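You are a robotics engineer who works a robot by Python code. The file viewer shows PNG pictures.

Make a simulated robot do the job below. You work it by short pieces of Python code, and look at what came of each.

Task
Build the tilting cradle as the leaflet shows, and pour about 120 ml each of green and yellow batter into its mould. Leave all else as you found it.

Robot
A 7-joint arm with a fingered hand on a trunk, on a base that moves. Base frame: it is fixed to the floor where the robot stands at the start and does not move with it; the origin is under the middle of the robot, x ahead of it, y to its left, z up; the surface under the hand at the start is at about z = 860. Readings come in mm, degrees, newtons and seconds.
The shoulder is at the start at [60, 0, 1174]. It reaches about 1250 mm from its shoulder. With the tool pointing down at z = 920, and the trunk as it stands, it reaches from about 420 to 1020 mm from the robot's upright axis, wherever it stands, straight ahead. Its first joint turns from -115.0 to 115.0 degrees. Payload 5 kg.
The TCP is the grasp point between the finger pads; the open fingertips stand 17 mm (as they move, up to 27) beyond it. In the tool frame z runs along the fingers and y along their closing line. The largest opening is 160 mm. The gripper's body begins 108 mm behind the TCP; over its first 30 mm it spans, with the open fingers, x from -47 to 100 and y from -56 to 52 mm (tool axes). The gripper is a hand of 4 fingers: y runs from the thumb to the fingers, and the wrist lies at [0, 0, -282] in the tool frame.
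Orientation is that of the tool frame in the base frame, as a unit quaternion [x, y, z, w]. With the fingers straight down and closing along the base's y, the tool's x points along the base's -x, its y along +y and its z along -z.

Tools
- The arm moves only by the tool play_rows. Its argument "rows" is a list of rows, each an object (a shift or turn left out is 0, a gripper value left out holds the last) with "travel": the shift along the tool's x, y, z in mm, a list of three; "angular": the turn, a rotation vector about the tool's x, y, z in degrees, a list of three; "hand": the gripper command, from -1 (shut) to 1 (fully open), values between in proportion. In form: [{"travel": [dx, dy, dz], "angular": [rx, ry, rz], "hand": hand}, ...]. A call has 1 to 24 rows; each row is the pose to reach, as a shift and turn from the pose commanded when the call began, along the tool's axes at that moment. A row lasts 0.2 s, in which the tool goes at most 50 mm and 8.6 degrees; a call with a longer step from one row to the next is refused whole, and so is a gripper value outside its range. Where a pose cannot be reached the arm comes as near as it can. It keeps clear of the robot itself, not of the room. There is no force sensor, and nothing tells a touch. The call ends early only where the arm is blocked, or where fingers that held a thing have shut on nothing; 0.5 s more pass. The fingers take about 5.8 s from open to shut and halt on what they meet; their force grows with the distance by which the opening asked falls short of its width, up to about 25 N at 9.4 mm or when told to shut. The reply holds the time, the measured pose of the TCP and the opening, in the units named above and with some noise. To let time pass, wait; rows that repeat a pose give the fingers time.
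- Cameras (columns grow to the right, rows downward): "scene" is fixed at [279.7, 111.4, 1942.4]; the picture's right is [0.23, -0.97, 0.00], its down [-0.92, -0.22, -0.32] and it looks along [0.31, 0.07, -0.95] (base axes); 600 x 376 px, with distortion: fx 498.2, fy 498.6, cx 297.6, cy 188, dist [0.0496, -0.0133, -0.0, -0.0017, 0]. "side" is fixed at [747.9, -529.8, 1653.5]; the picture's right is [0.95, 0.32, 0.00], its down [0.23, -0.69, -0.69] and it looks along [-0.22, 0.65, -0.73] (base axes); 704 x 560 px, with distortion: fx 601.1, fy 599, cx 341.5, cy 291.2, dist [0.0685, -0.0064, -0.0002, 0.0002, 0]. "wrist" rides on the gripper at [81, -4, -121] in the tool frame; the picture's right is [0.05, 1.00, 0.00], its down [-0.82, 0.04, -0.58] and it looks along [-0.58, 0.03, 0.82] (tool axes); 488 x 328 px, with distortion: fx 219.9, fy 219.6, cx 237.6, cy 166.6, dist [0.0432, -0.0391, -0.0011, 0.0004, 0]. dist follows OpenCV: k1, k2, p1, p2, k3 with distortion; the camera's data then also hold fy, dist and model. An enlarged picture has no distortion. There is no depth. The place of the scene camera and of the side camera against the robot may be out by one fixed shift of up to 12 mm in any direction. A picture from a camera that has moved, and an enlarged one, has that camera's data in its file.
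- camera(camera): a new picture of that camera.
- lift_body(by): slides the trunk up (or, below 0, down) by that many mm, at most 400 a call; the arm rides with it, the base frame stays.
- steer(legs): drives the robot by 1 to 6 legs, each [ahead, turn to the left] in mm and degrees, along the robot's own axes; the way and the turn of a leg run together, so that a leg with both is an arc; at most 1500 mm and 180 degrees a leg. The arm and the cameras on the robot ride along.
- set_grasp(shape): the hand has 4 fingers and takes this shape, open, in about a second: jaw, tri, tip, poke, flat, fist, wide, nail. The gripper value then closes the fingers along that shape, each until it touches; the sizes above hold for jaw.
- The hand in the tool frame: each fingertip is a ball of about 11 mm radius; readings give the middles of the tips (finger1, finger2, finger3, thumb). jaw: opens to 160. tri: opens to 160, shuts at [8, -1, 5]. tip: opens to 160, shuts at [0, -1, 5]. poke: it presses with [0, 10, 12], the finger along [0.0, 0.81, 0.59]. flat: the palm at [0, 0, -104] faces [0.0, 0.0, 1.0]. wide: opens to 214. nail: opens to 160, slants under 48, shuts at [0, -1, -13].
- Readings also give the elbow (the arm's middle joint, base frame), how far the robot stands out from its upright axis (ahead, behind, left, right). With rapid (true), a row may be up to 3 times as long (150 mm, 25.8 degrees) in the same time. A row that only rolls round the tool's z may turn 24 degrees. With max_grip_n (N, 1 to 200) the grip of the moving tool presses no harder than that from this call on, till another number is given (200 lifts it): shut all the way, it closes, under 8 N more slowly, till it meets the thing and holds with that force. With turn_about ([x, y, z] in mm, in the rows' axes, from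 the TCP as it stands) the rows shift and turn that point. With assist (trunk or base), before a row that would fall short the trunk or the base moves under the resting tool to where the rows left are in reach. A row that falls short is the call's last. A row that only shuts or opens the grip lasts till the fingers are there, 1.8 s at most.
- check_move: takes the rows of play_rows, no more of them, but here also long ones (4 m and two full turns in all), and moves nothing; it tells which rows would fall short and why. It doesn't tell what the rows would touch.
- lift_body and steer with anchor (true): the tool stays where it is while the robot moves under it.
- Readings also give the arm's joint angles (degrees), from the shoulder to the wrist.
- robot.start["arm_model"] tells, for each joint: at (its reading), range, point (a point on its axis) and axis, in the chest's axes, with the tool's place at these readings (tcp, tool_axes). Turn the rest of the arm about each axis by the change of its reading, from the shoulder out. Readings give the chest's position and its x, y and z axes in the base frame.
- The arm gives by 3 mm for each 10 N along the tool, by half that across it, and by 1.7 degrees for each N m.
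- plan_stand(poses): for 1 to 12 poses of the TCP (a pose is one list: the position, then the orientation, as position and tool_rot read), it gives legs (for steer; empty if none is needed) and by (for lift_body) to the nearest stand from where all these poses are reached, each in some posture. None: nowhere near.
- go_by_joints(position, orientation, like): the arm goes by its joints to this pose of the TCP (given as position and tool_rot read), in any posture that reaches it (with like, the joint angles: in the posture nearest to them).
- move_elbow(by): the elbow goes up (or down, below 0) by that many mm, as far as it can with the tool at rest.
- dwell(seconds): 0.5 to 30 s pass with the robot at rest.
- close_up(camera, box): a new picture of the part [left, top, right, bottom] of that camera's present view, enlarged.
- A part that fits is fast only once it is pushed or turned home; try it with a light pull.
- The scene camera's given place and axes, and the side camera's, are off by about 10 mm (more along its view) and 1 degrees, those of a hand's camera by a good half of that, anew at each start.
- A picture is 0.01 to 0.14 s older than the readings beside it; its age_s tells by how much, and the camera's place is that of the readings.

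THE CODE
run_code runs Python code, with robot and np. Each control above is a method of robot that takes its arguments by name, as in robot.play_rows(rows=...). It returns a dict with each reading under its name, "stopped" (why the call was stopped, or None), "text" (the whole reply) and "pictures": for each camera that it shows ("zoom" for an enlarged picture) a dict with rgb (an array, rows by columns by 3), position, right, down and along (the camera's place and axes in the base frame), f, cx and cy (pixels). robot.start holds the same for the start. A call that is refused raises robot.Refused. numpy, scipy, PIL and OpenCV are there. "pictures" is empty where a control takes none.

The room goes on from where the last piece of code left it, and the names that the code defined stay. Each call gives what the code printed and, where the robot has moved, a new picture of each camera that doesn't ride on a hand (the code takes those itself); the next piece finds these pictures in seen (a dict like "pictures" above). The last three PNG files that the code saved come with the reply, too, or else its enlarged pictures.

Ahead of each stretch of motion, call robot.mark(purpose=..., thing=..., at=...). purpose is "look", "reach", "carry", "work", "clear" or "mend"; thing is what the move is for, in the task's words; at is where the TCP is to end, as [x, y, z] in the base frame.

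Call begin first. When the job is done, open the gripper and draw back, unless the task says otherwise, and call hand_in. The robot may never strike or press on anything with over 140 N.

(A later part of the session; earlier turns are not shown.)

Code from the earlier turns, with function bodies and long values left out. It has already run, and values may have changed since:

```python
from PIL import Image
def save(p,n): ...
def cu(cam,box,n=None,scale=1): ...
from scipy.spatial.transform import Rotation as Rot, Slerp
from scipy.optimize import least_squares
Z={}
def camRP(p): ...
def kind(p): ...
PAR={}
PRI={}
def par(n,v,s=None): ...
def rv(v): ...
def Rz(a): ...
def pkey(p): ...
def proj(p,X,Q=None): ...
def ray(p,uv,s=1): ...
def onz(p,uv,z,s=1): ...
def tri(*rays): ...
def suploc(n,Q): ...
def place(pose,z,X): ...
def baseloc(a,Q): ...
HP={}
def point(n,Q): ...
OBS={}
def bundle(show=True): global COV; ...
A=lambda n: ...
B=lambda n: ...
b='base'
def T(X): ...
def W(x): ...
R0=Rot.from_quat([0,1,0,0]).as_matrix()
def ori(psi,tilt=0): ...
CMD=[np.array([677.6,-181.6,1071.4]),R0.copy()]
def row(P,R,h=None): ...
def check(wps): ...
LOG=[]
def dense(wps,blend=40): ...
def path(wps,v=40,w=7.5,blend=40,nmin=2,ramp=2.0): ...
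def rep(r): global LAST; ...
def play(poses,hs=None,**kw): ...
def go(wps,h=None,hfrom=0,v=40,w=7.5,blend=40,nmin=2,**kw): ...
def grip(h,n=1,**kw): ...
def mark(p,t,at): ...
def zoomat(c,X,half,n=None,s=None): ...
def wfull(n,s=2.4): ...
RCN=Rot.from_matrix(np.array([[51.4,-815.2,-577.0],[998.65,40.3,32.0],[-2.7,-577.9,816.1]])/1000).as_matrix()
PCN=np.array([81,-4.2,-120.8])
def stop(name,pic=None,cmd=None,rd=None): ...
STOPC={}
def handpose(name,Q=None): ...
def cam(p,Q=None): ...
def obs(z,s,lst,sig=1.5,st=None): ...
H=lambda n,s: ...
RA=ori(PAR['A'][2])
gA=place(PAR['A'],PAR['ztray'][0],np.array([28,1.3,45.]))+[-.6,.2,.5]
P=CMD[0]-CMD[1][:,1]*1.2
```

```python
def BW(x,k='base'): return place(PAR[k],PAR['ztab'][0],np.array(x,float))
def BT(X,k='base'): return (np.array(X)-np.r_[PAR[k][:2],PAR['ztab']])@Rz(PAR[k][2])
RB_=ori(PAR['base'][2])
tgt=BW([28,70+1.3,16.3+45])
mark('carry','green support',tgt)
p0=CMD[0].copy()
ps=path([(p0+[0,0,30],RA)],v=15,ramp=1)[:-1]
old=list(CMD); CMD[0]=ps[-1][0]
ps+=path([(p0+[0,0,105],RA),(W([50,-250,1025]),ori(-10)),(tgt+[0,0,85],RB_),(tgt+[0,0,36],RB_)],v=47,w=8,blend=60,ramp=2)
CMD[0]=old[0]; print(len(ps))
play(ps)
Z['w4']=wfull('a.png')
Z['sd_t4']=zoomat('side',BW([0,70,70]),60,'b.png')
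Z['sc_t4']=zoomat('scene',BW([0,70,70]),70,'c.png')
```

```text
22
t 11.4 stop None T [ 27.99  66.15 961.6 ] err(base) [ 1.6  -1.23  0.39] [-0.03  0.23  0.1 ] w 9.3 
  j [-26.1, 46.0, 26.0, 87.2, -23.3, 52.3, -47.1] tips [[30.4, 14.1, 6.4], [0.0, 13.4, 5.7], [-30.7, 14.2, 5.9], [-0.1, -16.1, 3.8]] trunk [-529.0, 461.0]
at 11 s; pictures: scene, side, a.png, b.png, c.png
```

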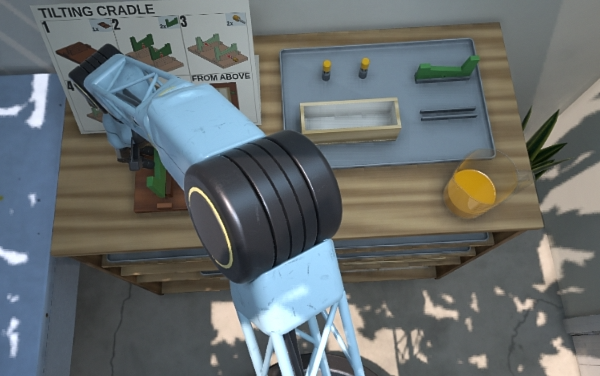

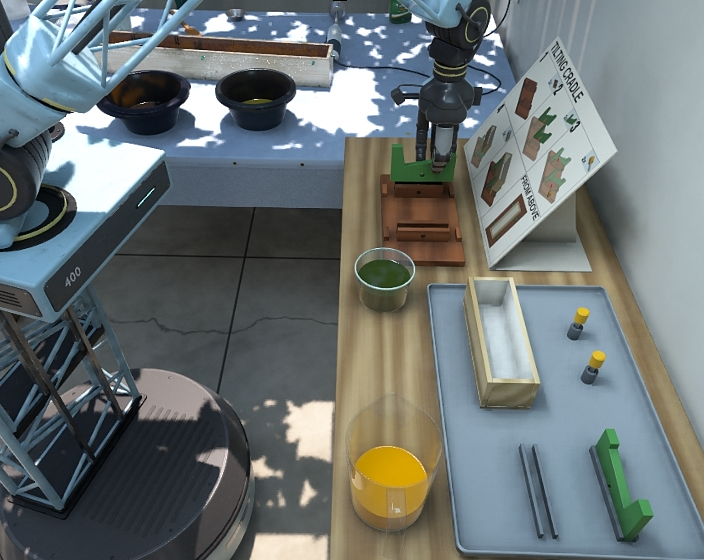

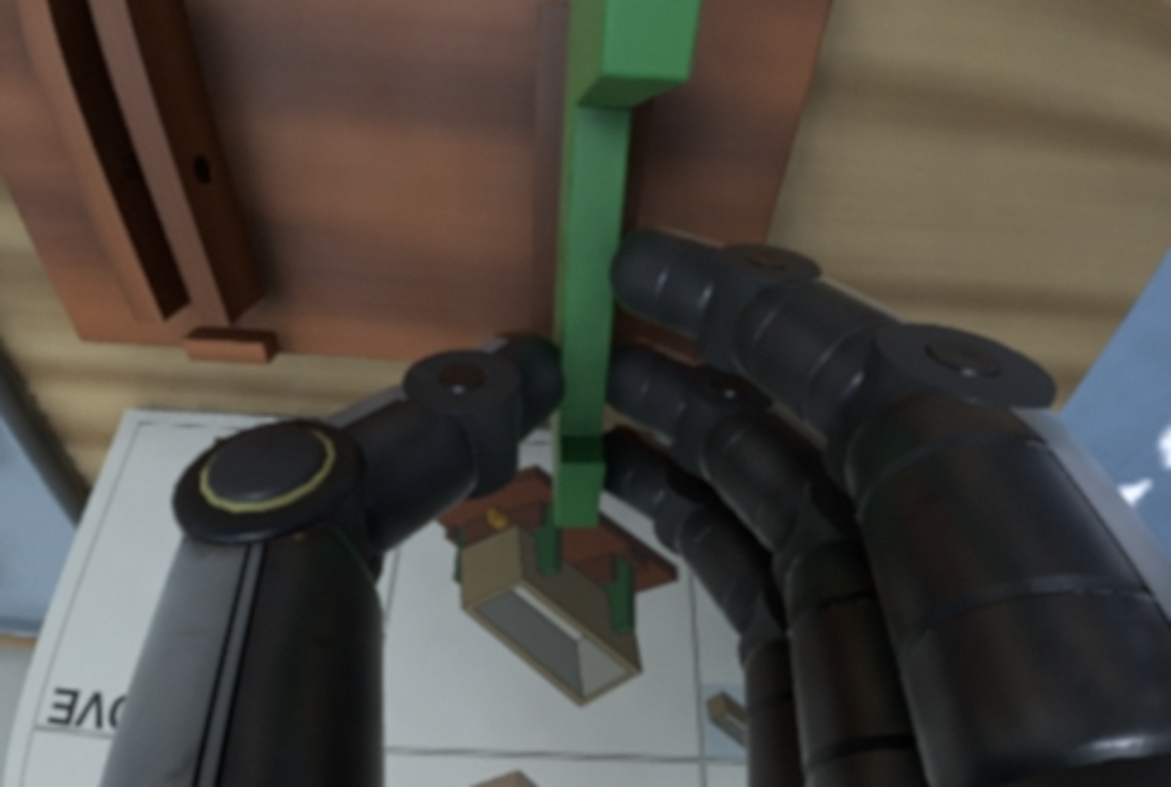

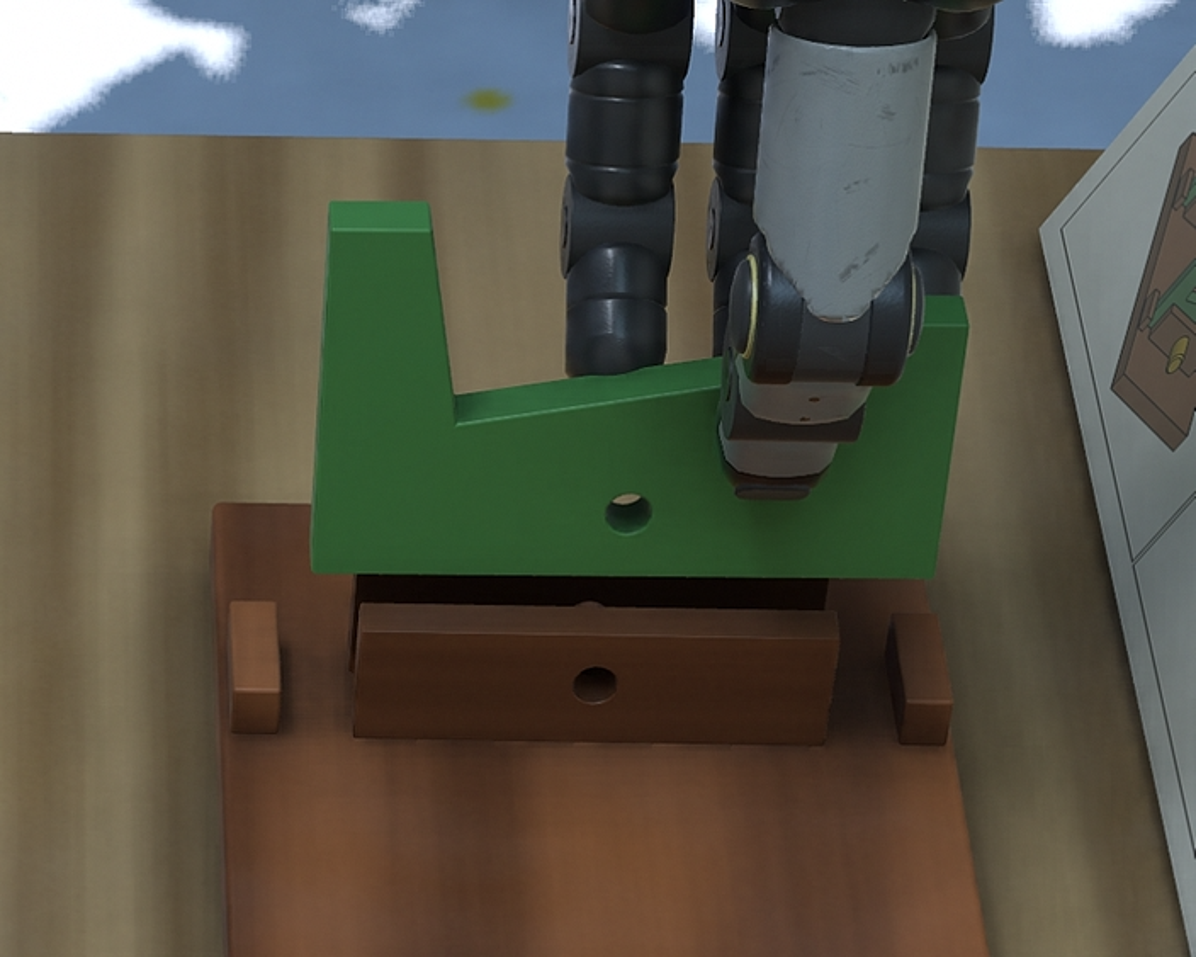

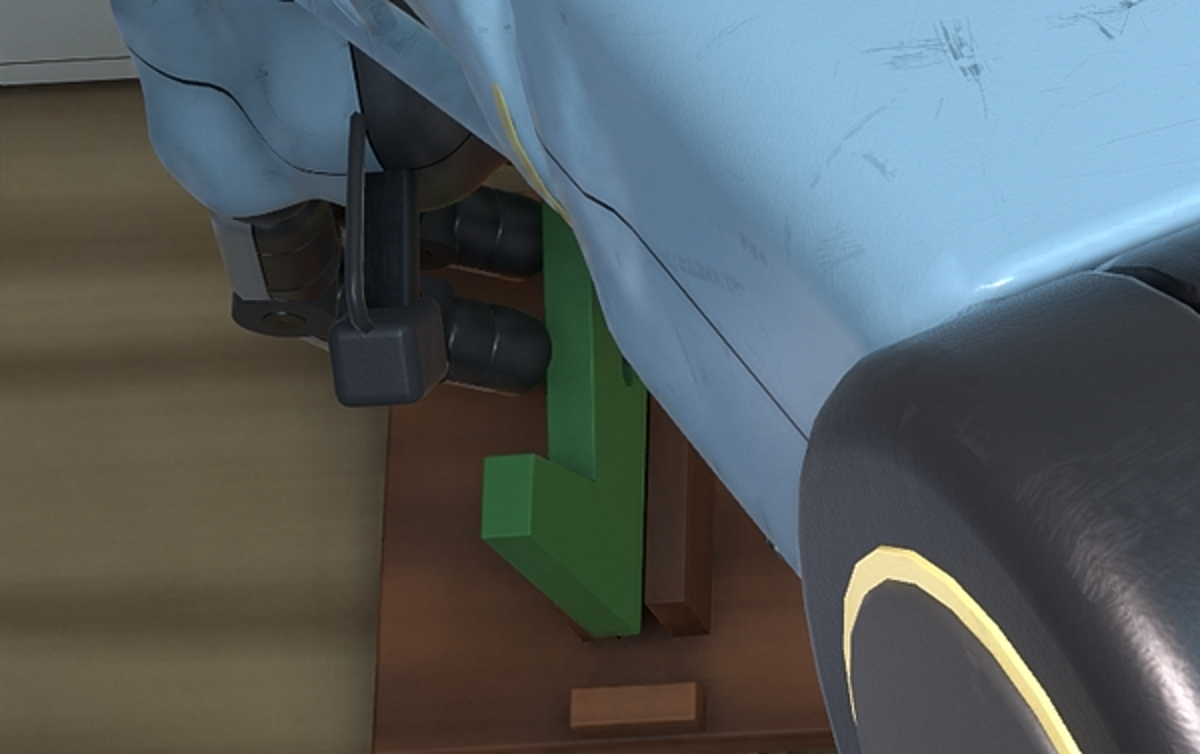

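```python
stop('s4')
Z['w4a']=cu('wrist',[100,0,420,230],'a.png',2.4)
Z['w4b']=cu('wrist',[0,0,270,182],'b.png',2.4)
Z['sd_h4']=zoomat('side',BW([30,70,200]),60,'c.png')
```

```text
stop s4 read-cmd [ 1.6  -1.23  0.39] pic-cmd [ 1.82 -1.88  0.92] [-0.07  0.13 -0.03]
at 11 s; pictures: a.png, b.png, c.png
```

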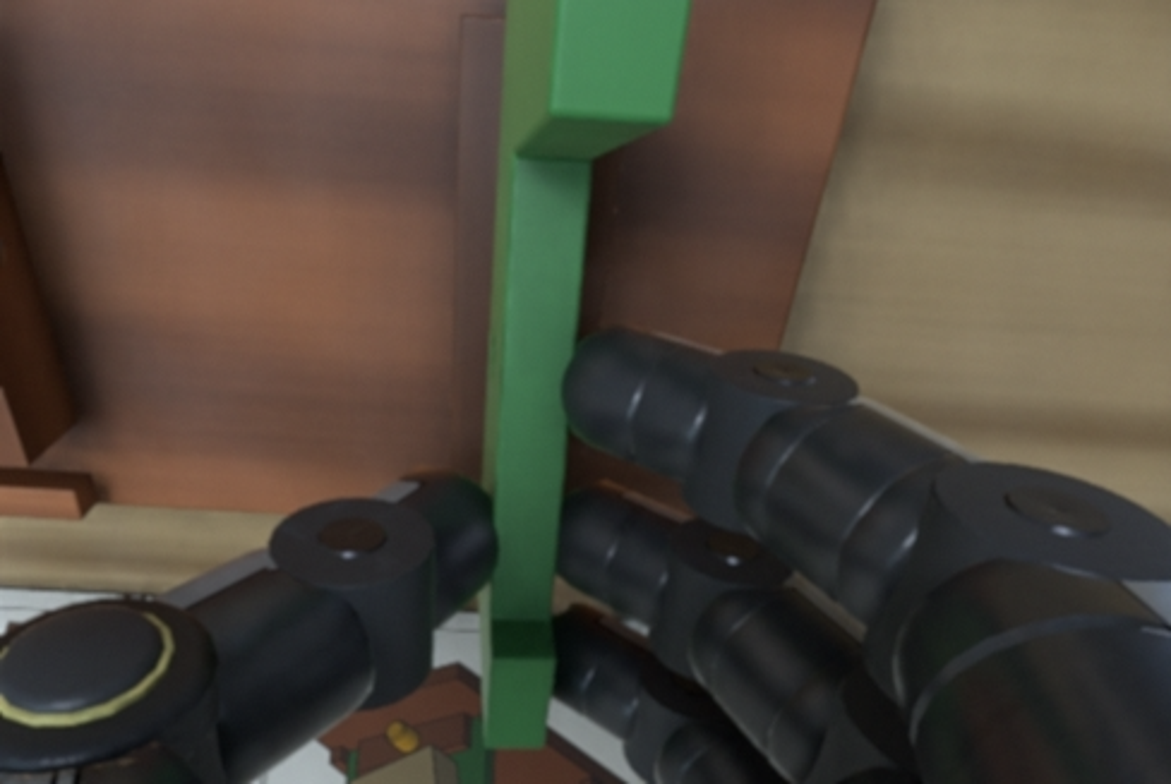

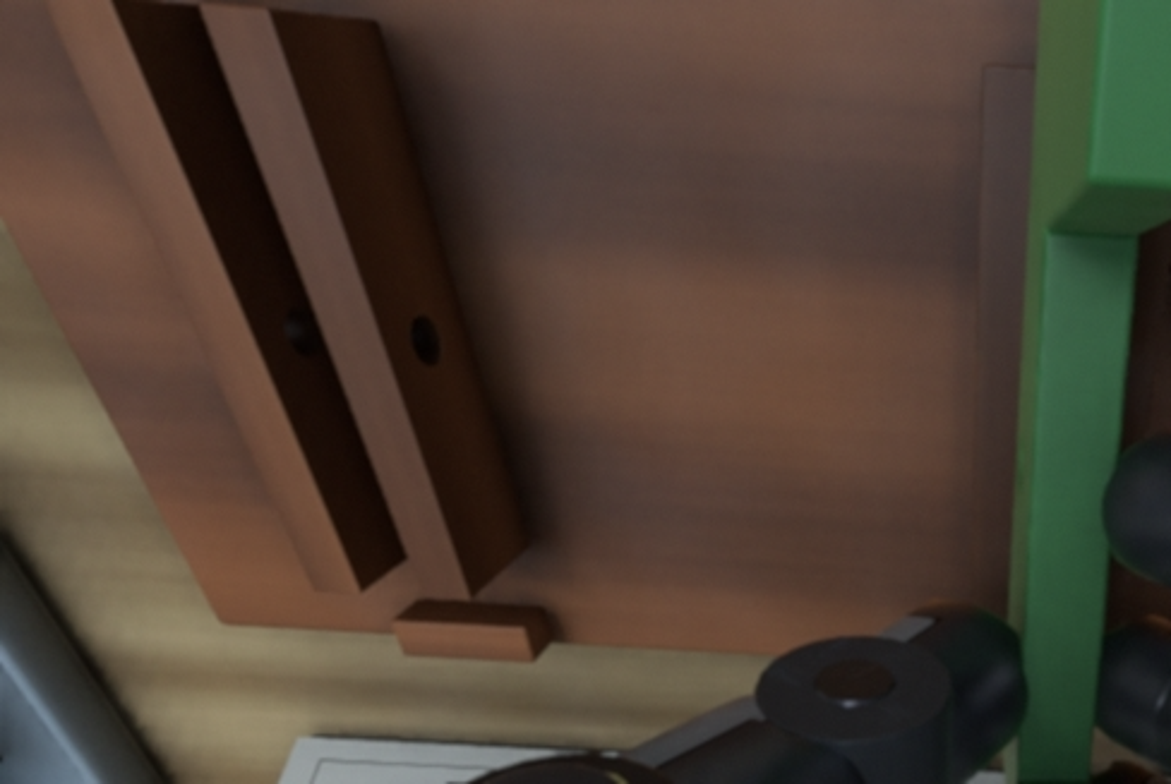

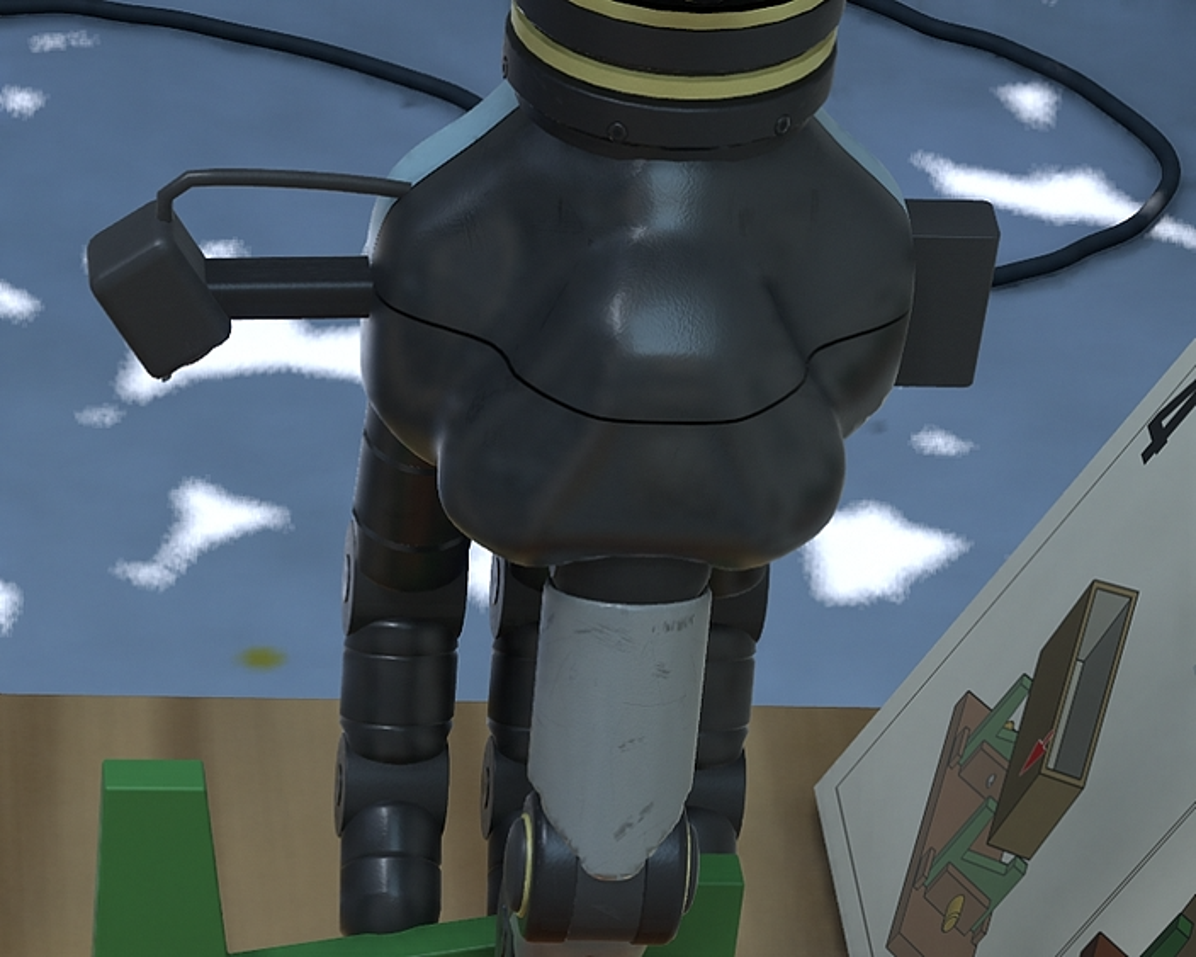

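```python
_point0=point
def point(n,Q):
    if n[0]=='S':
        q=Q[n[1]]; X=np.array([0,Q['sup'][1]/2*(1 if n[2][2]=='+' else -1),Q['suphole'][0]]) if n[2][:2]=='ho' else suploc(n[2],Q)
        return place(Q['base'],Q['ztab'][0],rv(q[3:])@X+q[:3])
    return _point0(n,Q)
par('suphole',15)
par('S4',[0,70,52,0,0,0]); S=lambda n,k='S4':('S',k,n)
PRI['e_s4']=(np.zeros(6),np.array([.8,.8,.8,.12,.12,.12]))
obs('sd_t4',1.7,[(S('To+'),(330,201)),(S('Ti+'),(429,202)),(S('Ti-'),(432,232)),(S('To-'),(330,230)),(S('lo-'),(456,426)),(S('So+'),(962,296)),(S('So-'),(969,327)),(S('Sb-'),(935,579)),(S('Tb-'),(311,573)),(S('ho-'),(628,513)),
 ((b,'k',1,-1,0,-1,1),(360,603)),((b,'k',1,-1,1,-1,1),(361,631)),((b,'k',1,-1,0,1,1),(835,611)),((b,'k',1,-1,1,1,1),(839,639)),((b,'k',1,-1,1,1,0),(825,745)),((b,'k',1,-1,1,-1,0),(354,737)),((b,'h',1,-1,1),(594,685)),((b,'s',1,-1,0,1,1),(276,601)),((b,'s',1,-1,0,-1,1),(281,692)),((b,'s',1,-1,0,-1,0),(278,733)),((b,'s',1,1,0,-1,1),(905,703)),((b,'s',1,1,0,-1,0),(899,743)),((b,'s',1,1,0,1,1),(891,614))])
obs('sc_t4',2,[(S('To+'),(481,539)),(S('Ti+'),(484,458)),(S('Ti-'),(534,454)),(S('To-'),(531,536)),(S('lo-'),(595,479)),(S('Tb-'),(641,634)),(S('Tb+'),(595,637))])
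obs('w4a',2.4,[(S('Ti-'),(551,113)),(S('Ti+'),(673,122)),(S('lo-'),(516,155)),(S('lo+'),(592,161)),(S('hi-'),(492,618)),(S('hi+'),(552,622)),(S('Si-'),(492,655)),(S('Si+'),(555,658)),(S('So-'),(487,747)),(S('So+'),(545,749)),((b,'k',1,-1,1,-1,1),(461,14))],2.5,st='s4')
obs('w4b',2.4,[((b,'k',1,-1,1,-1,1),(985,65)),((b,'k',-1,1,0,-1,1),(200,6)),((b,'k',-1,1,1,-1,1),(270,10)),((b,'k',-1,1,1,-1,0),(378,20)),((b,'k',-1,1,1,1,1),(471,598)),((b,'k',-1,1,1,1,0),(528,545)),((b,'k',-1,-1,0,1,1),(361,592)),((b,'h',-1,1,1),(426,340)),((b,'s',-1,1,0,1,1),(527,627)),((b,'s',-1,1,1,1,1),(534,661)),((b,'s',-1,1,0,-1,1),(393,620)),((b,'s',-1,1,1,-1,1),(404,655)),((b,'c',1,-1,1),(219,624))],2.5,st='s4')
obs('sd_h4',1.7,[(H('boxa','s4'),(999,235),3),(H('boxb','s4'),(992,203),3)])
def brief(keys,zs):
    bundle(False)
    for z in zs:
        l=OBS[z]; e=(proj(Z[z],np.array([point(n,PAR) for n,_,_ in l]))-np.array([u for _,u,_ in l]))/np.array([s for *_,s in l])[:,None]
        print(z,'rms %.2f'%np.sqrt((e**2).mean()),[(l[i][0],e[i].round(1).tolist()) for i in range(len(l)) if np.abs(e[i]).max()>2])
    for k in keys: print(k,PAR[k],'+-',COV[k])
brief(['S4','base','bd','ztab','ztray','sup','suphole','hole','e_s4','e_s2','e_s1','scene','side','wrist','B'],['sd_t4','sc_t4','w4a','w4b','sd_h4','w2','sd_t2'])
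print(BT(handpose('s4')[0]),BT(CMD[0]))
```

```text
sd_t4 rms 0.59 []
sc_t4 rms 0.67 []
w4a rms 0.56 []
w4b rms 0.66 []
sd_h4 rms 0.58 []
w2 rms 0.57 []
sd_t2 rms 0.15 []
S4 [ 4.25 67.75 52.67 -3.6  -0.56  0.01] +- [0.15 0.26 0.48 0.21 0.12 0.14]
base [598.82 436.79  16.81] +- [0.79 0.77 0.08]
bd [154.49 278.84  16.4   69.94   6.55   9.79  49.74  27.23  65.83   9.8   15.77  11.12] +- [0.34 0.52 0.41 0.11 0.09 0.12 0.09 0.16 0.12 0.13 0.07 0.17]
ztab [864.11] +- [0.89]
ztray [866.83] +- [0.77]
sup [129.45  11.61  79.28  19.75  58.87  23.5  -36.89  35.45  39.84  48.9 ] +- [0.2  0.08 0.28 0.12 0.27 0.13 0.13 0.3  0.17 0.34]
suphole [14.88] +- [0.41]
hole [ 0.   14.74] +- [0.01 0.27]
e_s4 [ 0.18  0.05 -0.18  0.02 -0.04  0.03] +- [0.77 0.74 0.55 0.1  0.09 0.09]
e_s2 [ 0.62  0.55  0.05  0.02 -0.01 -0.03] +- [0.4  0.39 0.37 0.09 0.09 0.09]
e_s1 [-0.34 -0.28 -0.04  0.01  0.01  0.05] +- [0.38 0.38 0.36 0.08 0.08 0.08]
scene [-7.82  0.74  4.45 -0.07 -0.42  0.12] +- [1.63 1.68 1.56 0.08 0.08 0.07]
side [ -3.72   0.91 -13.2    0.4    0.61   0.35] +- [0.99 1.04 1.34 0.05 0.06 0.06]
wrist [-4.38 -0.49  5.13 -0.31  0.12 -0.86] +- [0.48 0.52 0.63 0.1  0.1  0.1 ]
B [980.97 -61.78 107.06] +- [0.55 0.54 0.12]
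[30.87 71.07 97.36] [29.89 72.39 97.09]
at 11 s; pictures: none, as the robot has not moved
```

```python
def target_for(q,tq,base_cmd=None):
    # hand command that takes a held part from pose q to tq (board frame)
    c=base_cmd or CMD; Rb=Rz(PAR['base'][2])
    dR=Rb@rv(tq[3:])@rv(q[3:]).T@Rb.T
    return BW(tq[:3])+dR@(c[0]-BW(q[:3])), dR@c[1]
P,R=target_for(PAR['S4'],[0,69.94,45.6,0,0,0])
go([(P,R)],v=6,w=2,nmin=3)
stop('s5')
Z['w5a']=cu('wrist',[0,0,340,230],'a.png',2.4)
Z['sd_t5']=zoomat('side',BW([0,70,70]),60,'b.png')
Z['sc_t5']=zoomat('scene',BW([-20,70,60]),50,'c.png')
```

```text
rows 4
t 12.6 stop None T [ 22.83  67.38 952.9 ] err(base) [-0.22  0.16 -1.19] [-0.05  0.05 -0.  ] w 9.3 
  j [-23.6, 46.0, 27.8, 89.3, -21.6, 49.1, -48.8] tips [[30.4, 14.1, 6.4], [0.0, 13.4, 5.7], [-30.7, 14.2, 5.9], [-0.1, -16.1, 3.8]] trunk [-529.0, 461.0]
stop s5 read-cmd [-0.22  0.16 -1.19] pic-cmd [ 0.86  0.22 -1.41] [-0.16 -0.09 -0.01]
at 13 s; pictures: scene, side, a.png, b.png, c.png
```

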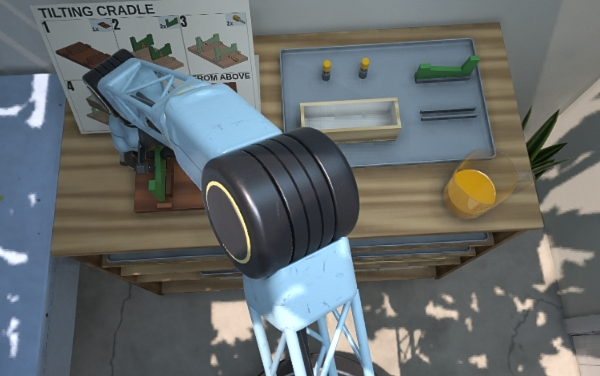

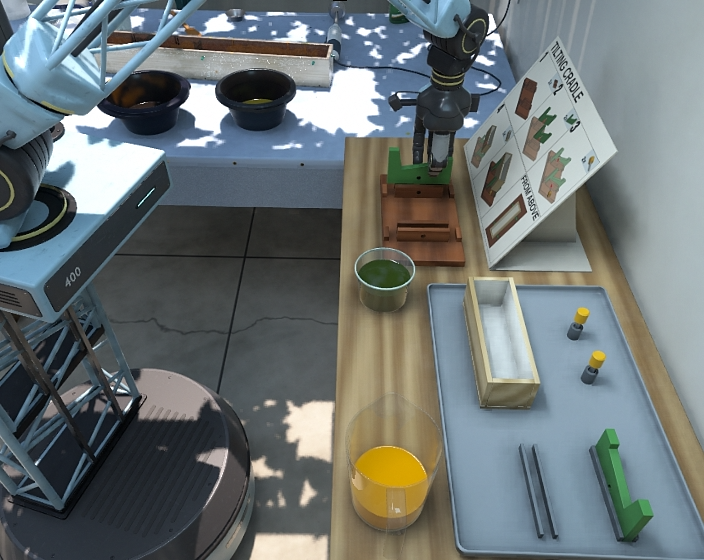

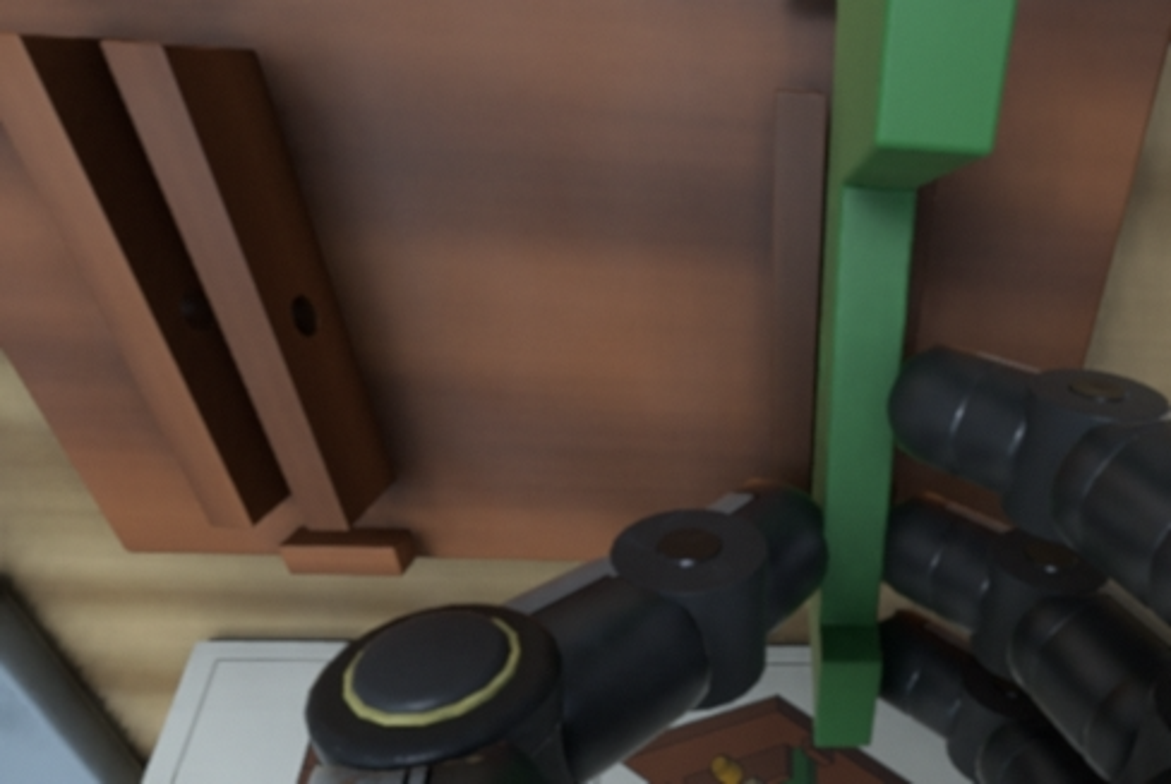

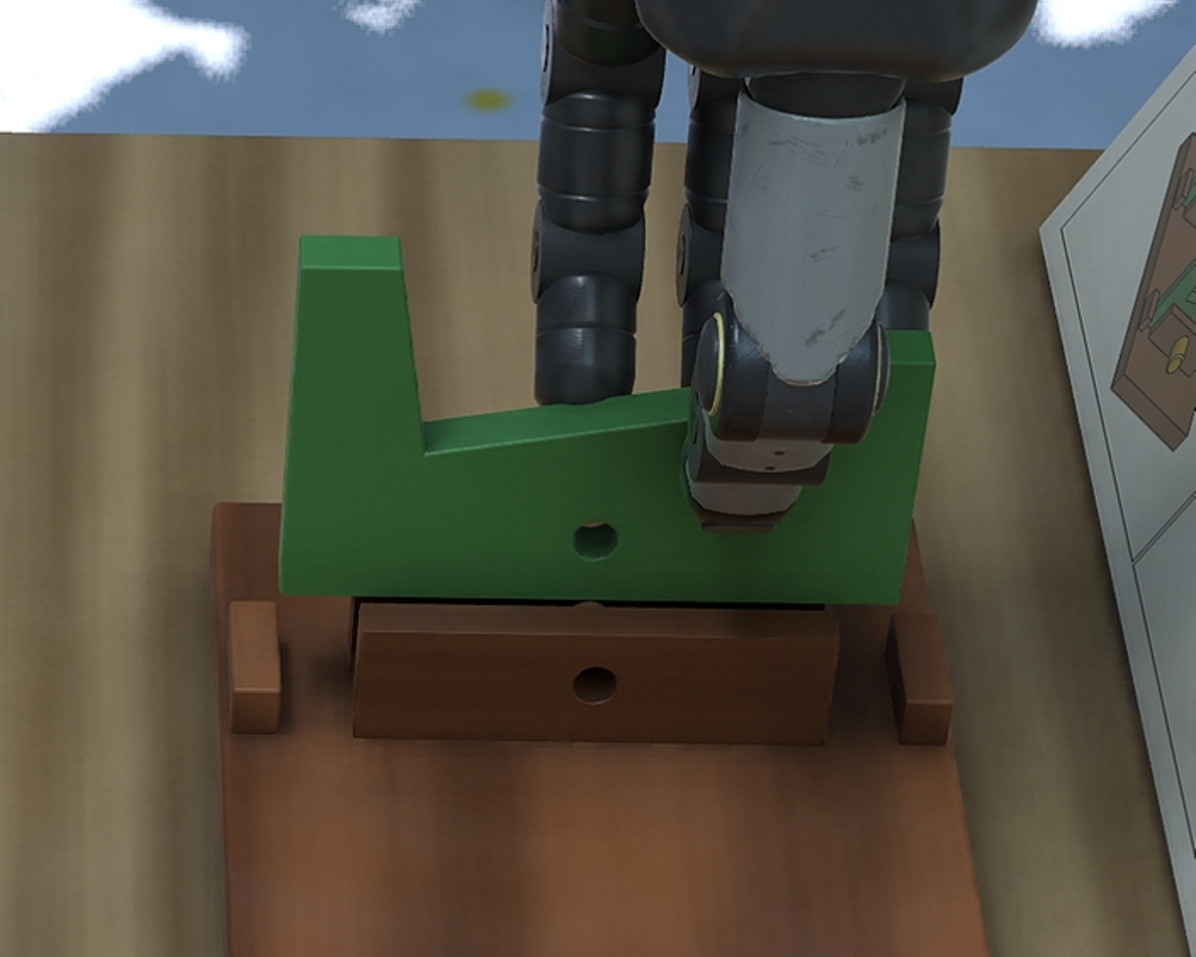

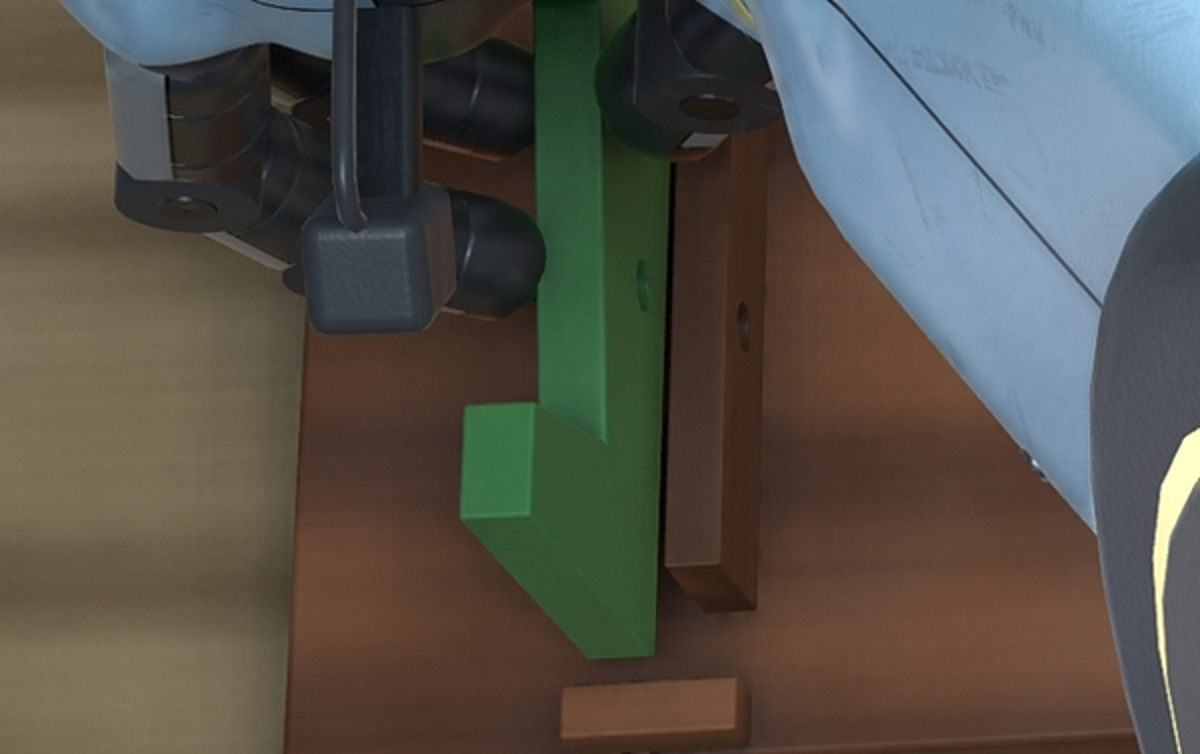

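```python
def quick(key,x0,lst):
    def res(x):
        Q=dict(PAR); Q[key]=x; out=[]
        for z,s,l,sig in lst:
            out.append(((proj(Z[z],np.array([point(n,Q) for n,_ in l]),Q)+.5)*s-.5-np.array([u for _,u in l])).ravel()/sig)
        return np.concatenate(out)
    s=least_squares(res,np.array(x0,float)); print(key,s.x,'+-',np.sqrt(np.diag(np.linalg.pinv(s.jac.T@s.jac))),'rms',np.sqrt((s.fun**2).mean())); return s.x
S=lambda n,k='Sq':('S',k,n)
q=quick('Sq',[0,70,45,0,0,0],[('sd_t5',1.7,[(S('To+'),(301,236)),(S('Ti+'),(399,237)),(S('Ti-'),(402,269)),(S('To-'),(301,267)),(S('lo-'),(425,455)),(S('So+'),(930,332)),(S('So-'),(936,364)),(S('Sb-'),(899,604)),(S('Tb-'),(279,594)),(S('ho-'),(595,540))],1.5),
 ('sc_t5',2,[(S('To+'),(460,519)),(S('Ti+'),(465,406)),(S('Ti-'),(535,402)),(S('To-'),(530,514)),(S('lo-'),(607,445)),(S('Tb-'),(654,655)),(S('Tb+'),(590,659)),(S('ho-'),(643,285))],1.5)])
```

```text
Sq [-1.99 70.17 45.17 -0.05 -0.01  0.03] +- [0.12 0.21 0.18 0.14 0.1  0.18] rms 0.4812800802732298
at 13 s; pictures: none, as the robot has not moved
```

```python
P,R=target_for(q,[0,69.94,30,0,0,0])
go([(P,R)],v=5,w=2,nmin=3)
Z['sd_t6']=zoomat('side',BW([0,70,70]),60,'b.png')
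Z['sc_t6']=zoomat('scene',BW([-20,70,60]),50,'c.png')
```

```text
rows 6
t 14.2 stop None T [ 24.15  67.61 936.9 ] err(base) [-1.02  0.45 -2.02] [-0.1   0.03  0.03] w 9.2 
  j [-23.9, 47.2, 27.3, 89.2, -22.1, 48.1, -48.6] tips [[30.4, 14.1, 6.4], [0.0, 13.4, 5.7], [-30.7, 14.2, 5.9], [-0.1, -16.1, 3.8]] trunk [-529.0, 461.0]
at 14 s; pictures: scene, side, b.png, c.png
```

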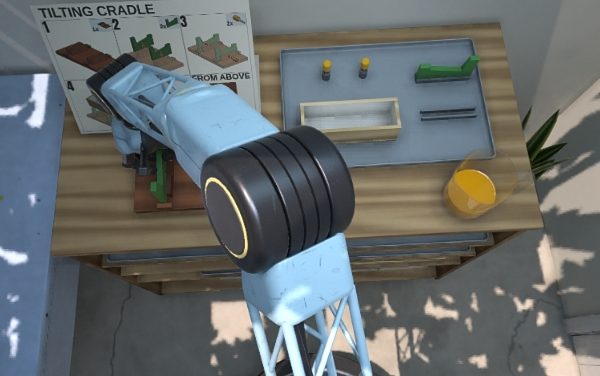

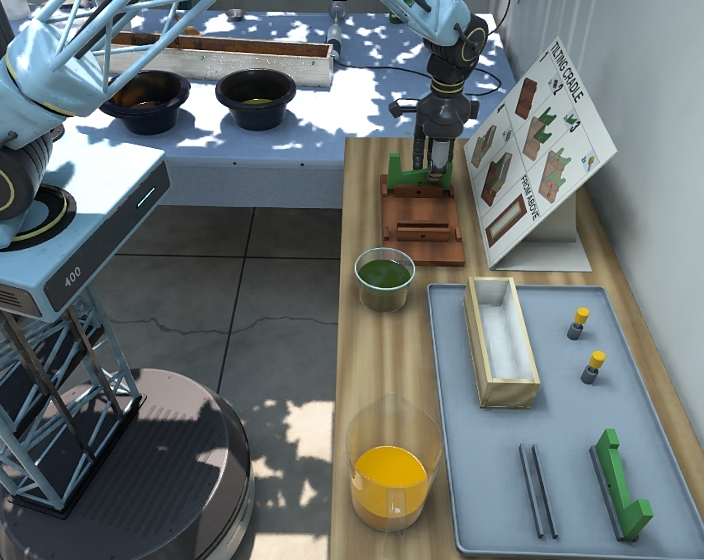

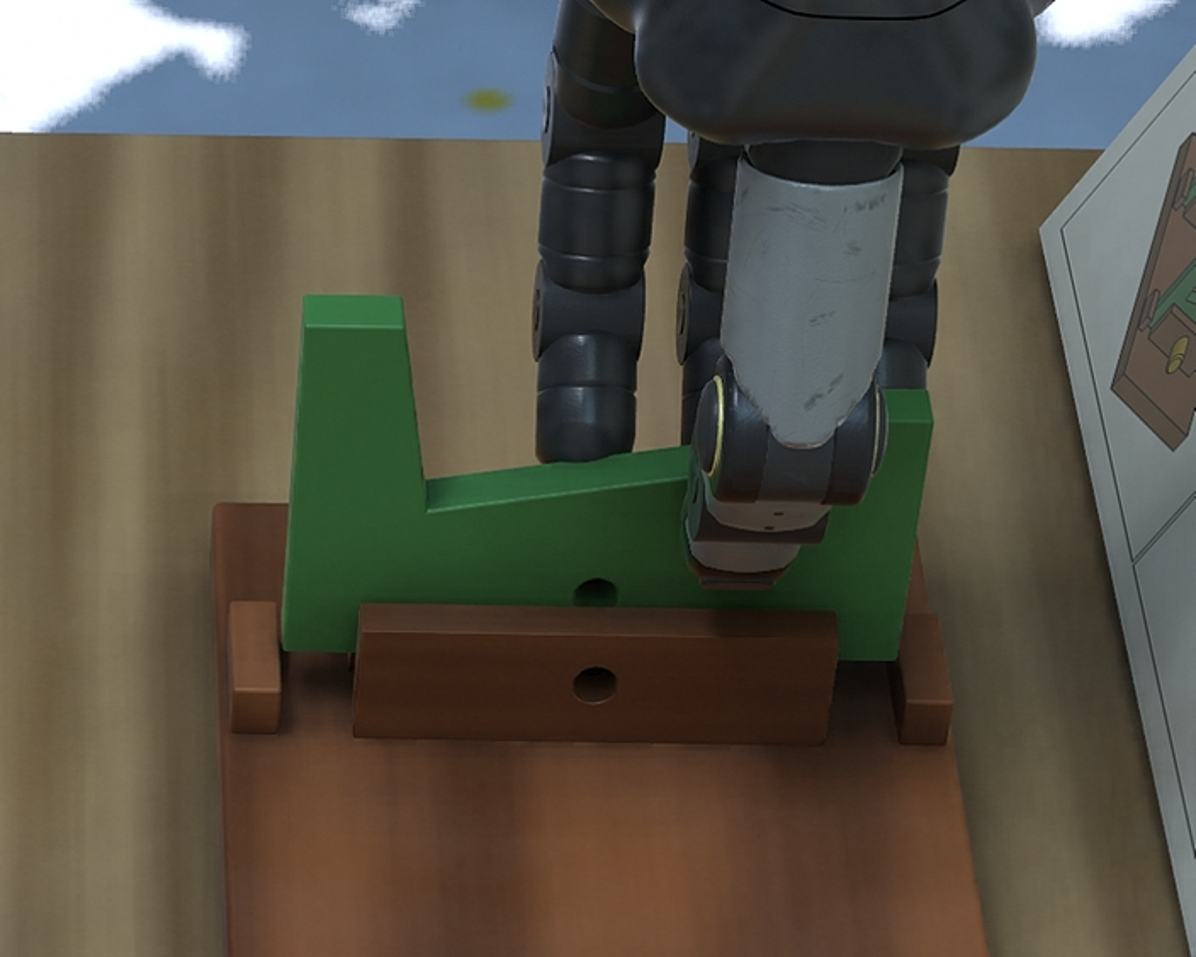

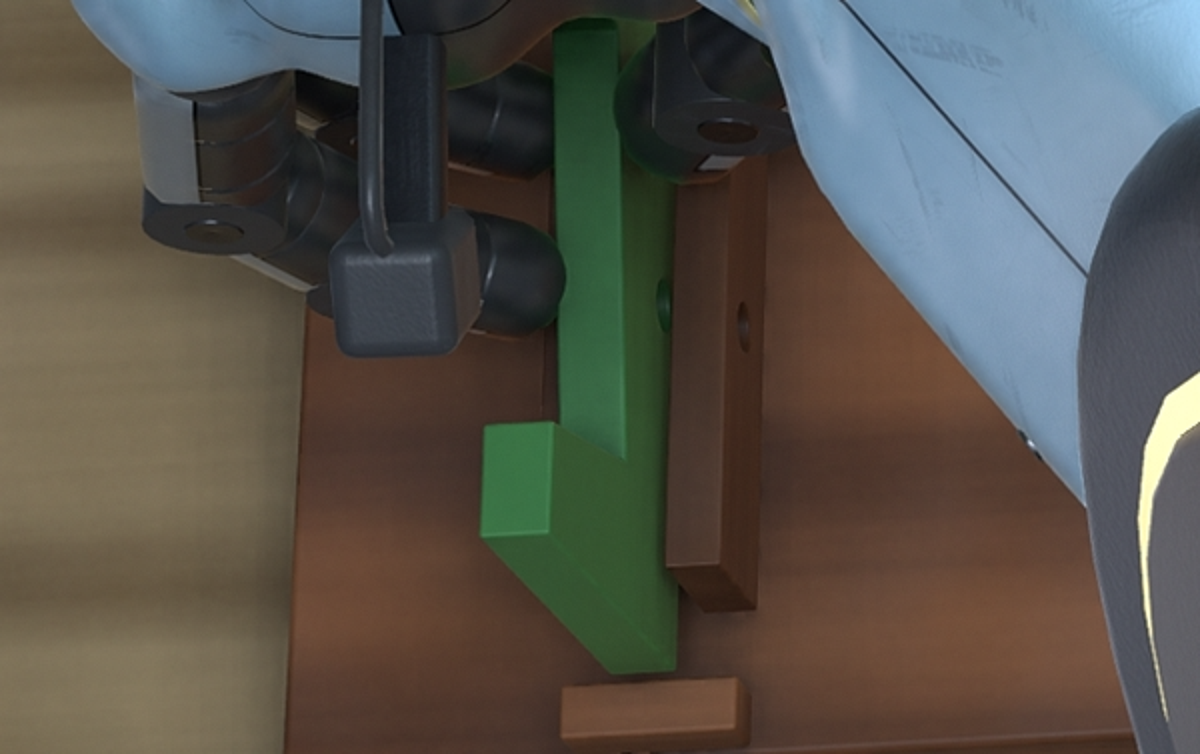

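```python
q=quick('Sq',[0,70,30,0,0,0],[('sd_t6',1.7,[(S('To+'),(305,295)),(S('Ti+'),(402,296)),(S('Ti-'),(405,329)),(S('To-'),(304,326)),(S('lo-'),(427,513)),(S('So+'),(927,390)),(S('So-'),(933,423)),(S('Sb-'),(896,661)),(S('Tb-'),(282,650))],1.5),
 ('sc_t6',2,[(S('To+'),(481,538)),(S('Ti+'),(485,425)),(S('Ti-'),(555,421)),(S('To-'),(550,533)),(S('lo-'),(626,460)),(S('Tb-'),(675,670)),(S('Tb+'),(611,674))],1.5)])
if abs(q[0])<0.9:
    P,R=target_for(q,[0,69.94,15.6,*q[3:]])
    go([(P,R)],v=5,w=2,nmin=3)
    Z['sd_t7']=zoomat('side',BW([0,70,70]),60,'b.png')
    Z['sc_t7']=zoomat('scene',BW([-20,70,60]),50,'c.png')
```

```text
Sq [-0.48 70.25 30.72 -0.56  0.07  0.07] +- [0.13 0.28 0.21 0.15 0.12 0.21] rms 0.5778791120912272
rows 6
t 15.6 stop None T [ 26.2   67.83 926.2 ] err(base) [0.33 1.41 2.4 ] [-0.1   0.03  0.03] w 9.6 
  j [-24.2, 48.1, 26.8, 89.2, -22.5, 47.1, -48.3] tips [[30.4, 14.1, 6.4], [0.0, 13.4, 5.7], [-30.7, 14.2, 5.9], [-0.1, -16.1, 3.8]] trunk [-529.0, 461.0]
at 16 s; pictures: scene, side, b.png, c.png
```

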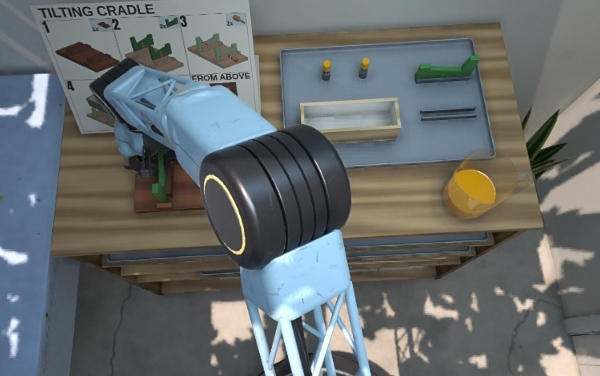

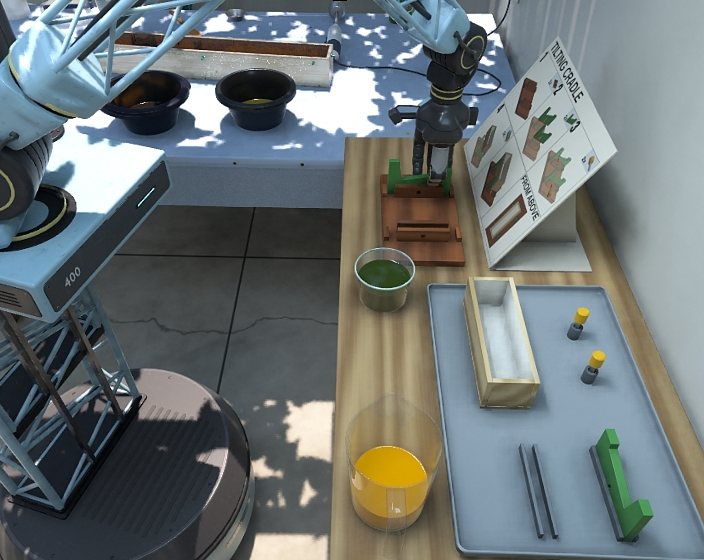

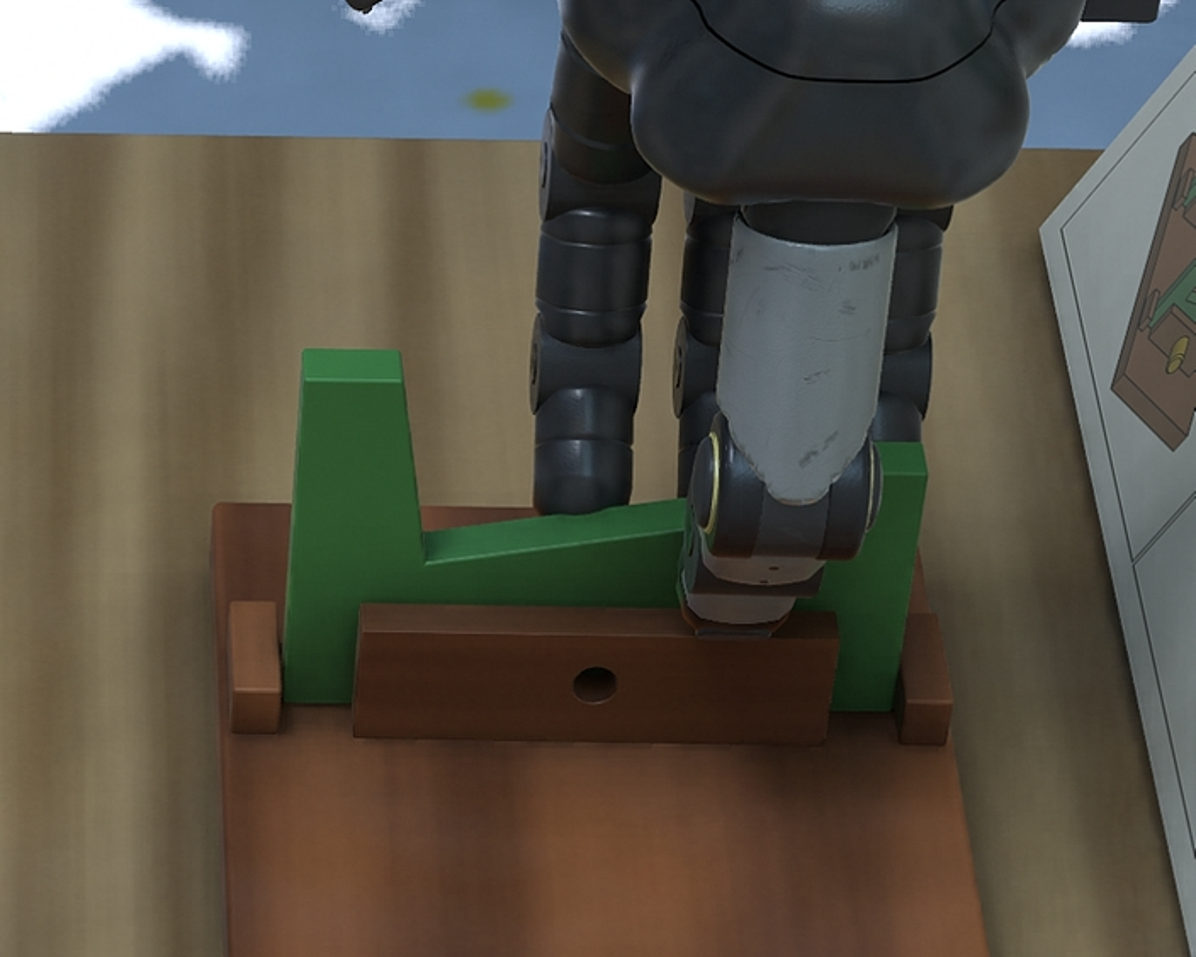

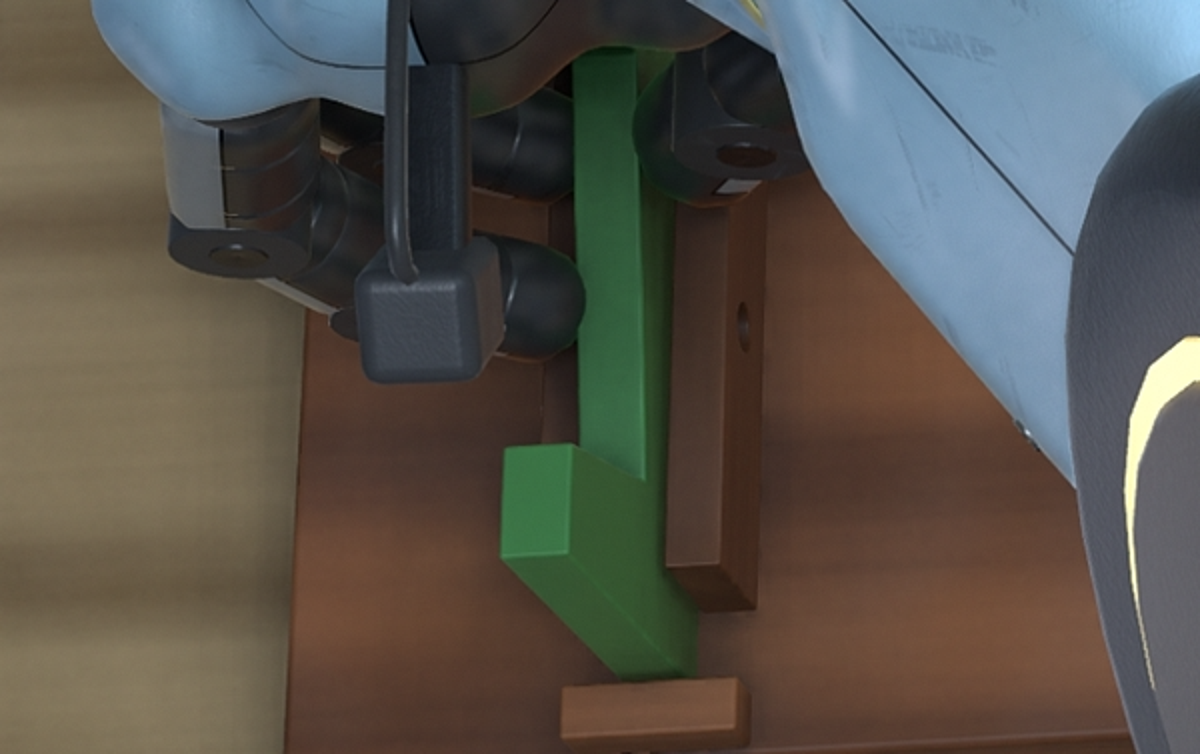

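```python
q=quick('Sq',[0,70,17,0,0,0],[('sd_t7',1.7,[(S('To+'),(304,349)),(S('Ti+'),(400,350)),(S('Ti-'),(403,383)),(S('To-'),(303,380)),(S('lo-'),(425,565)),(S('So+'),(922,443)),(S('So-'),(928,476)),(S('Sb-'),(891,712)),(S('Tb-'),(282,703))],1.5),
 ('sc_t7',2,[(S('To+'),(500,558)),(S('Ti+'),(504,448)),(S('Ti-'),(573,443)),(S('To-'),(569,553)),(S('lo-'),(644,481))],1.5)])
RBp=ori(PAR['B'][2]-180)
gB=place(PAR['B'],PAR['ztray'][0],np.array([28,-1.3,45.]))+[-.3,0,.3]
p0=CMD[0].copy()
check([(p0+[0,0,90],CMD[1]),(W([110,-250,1030]),ori(-30)),(gB+[0,0,110],RBp),(gB,RBp)])
```

```text
Sq [ 0.15 69.86 17.41 -1.4   0.11  0.28] +- [0.16 0.38 0.23 0.28 0.14 0.25] rms 0.6218095386373198
every row is in reach
fingertips at the last pose, as now bent (base frame): [[978.0, -2.0, 906.0], [987.0, -30.0, 906.0], [996.0, -59.0, 906.0], [958.0, -39.0, 909.0]]
at 16 s; pictures: scene, side
```

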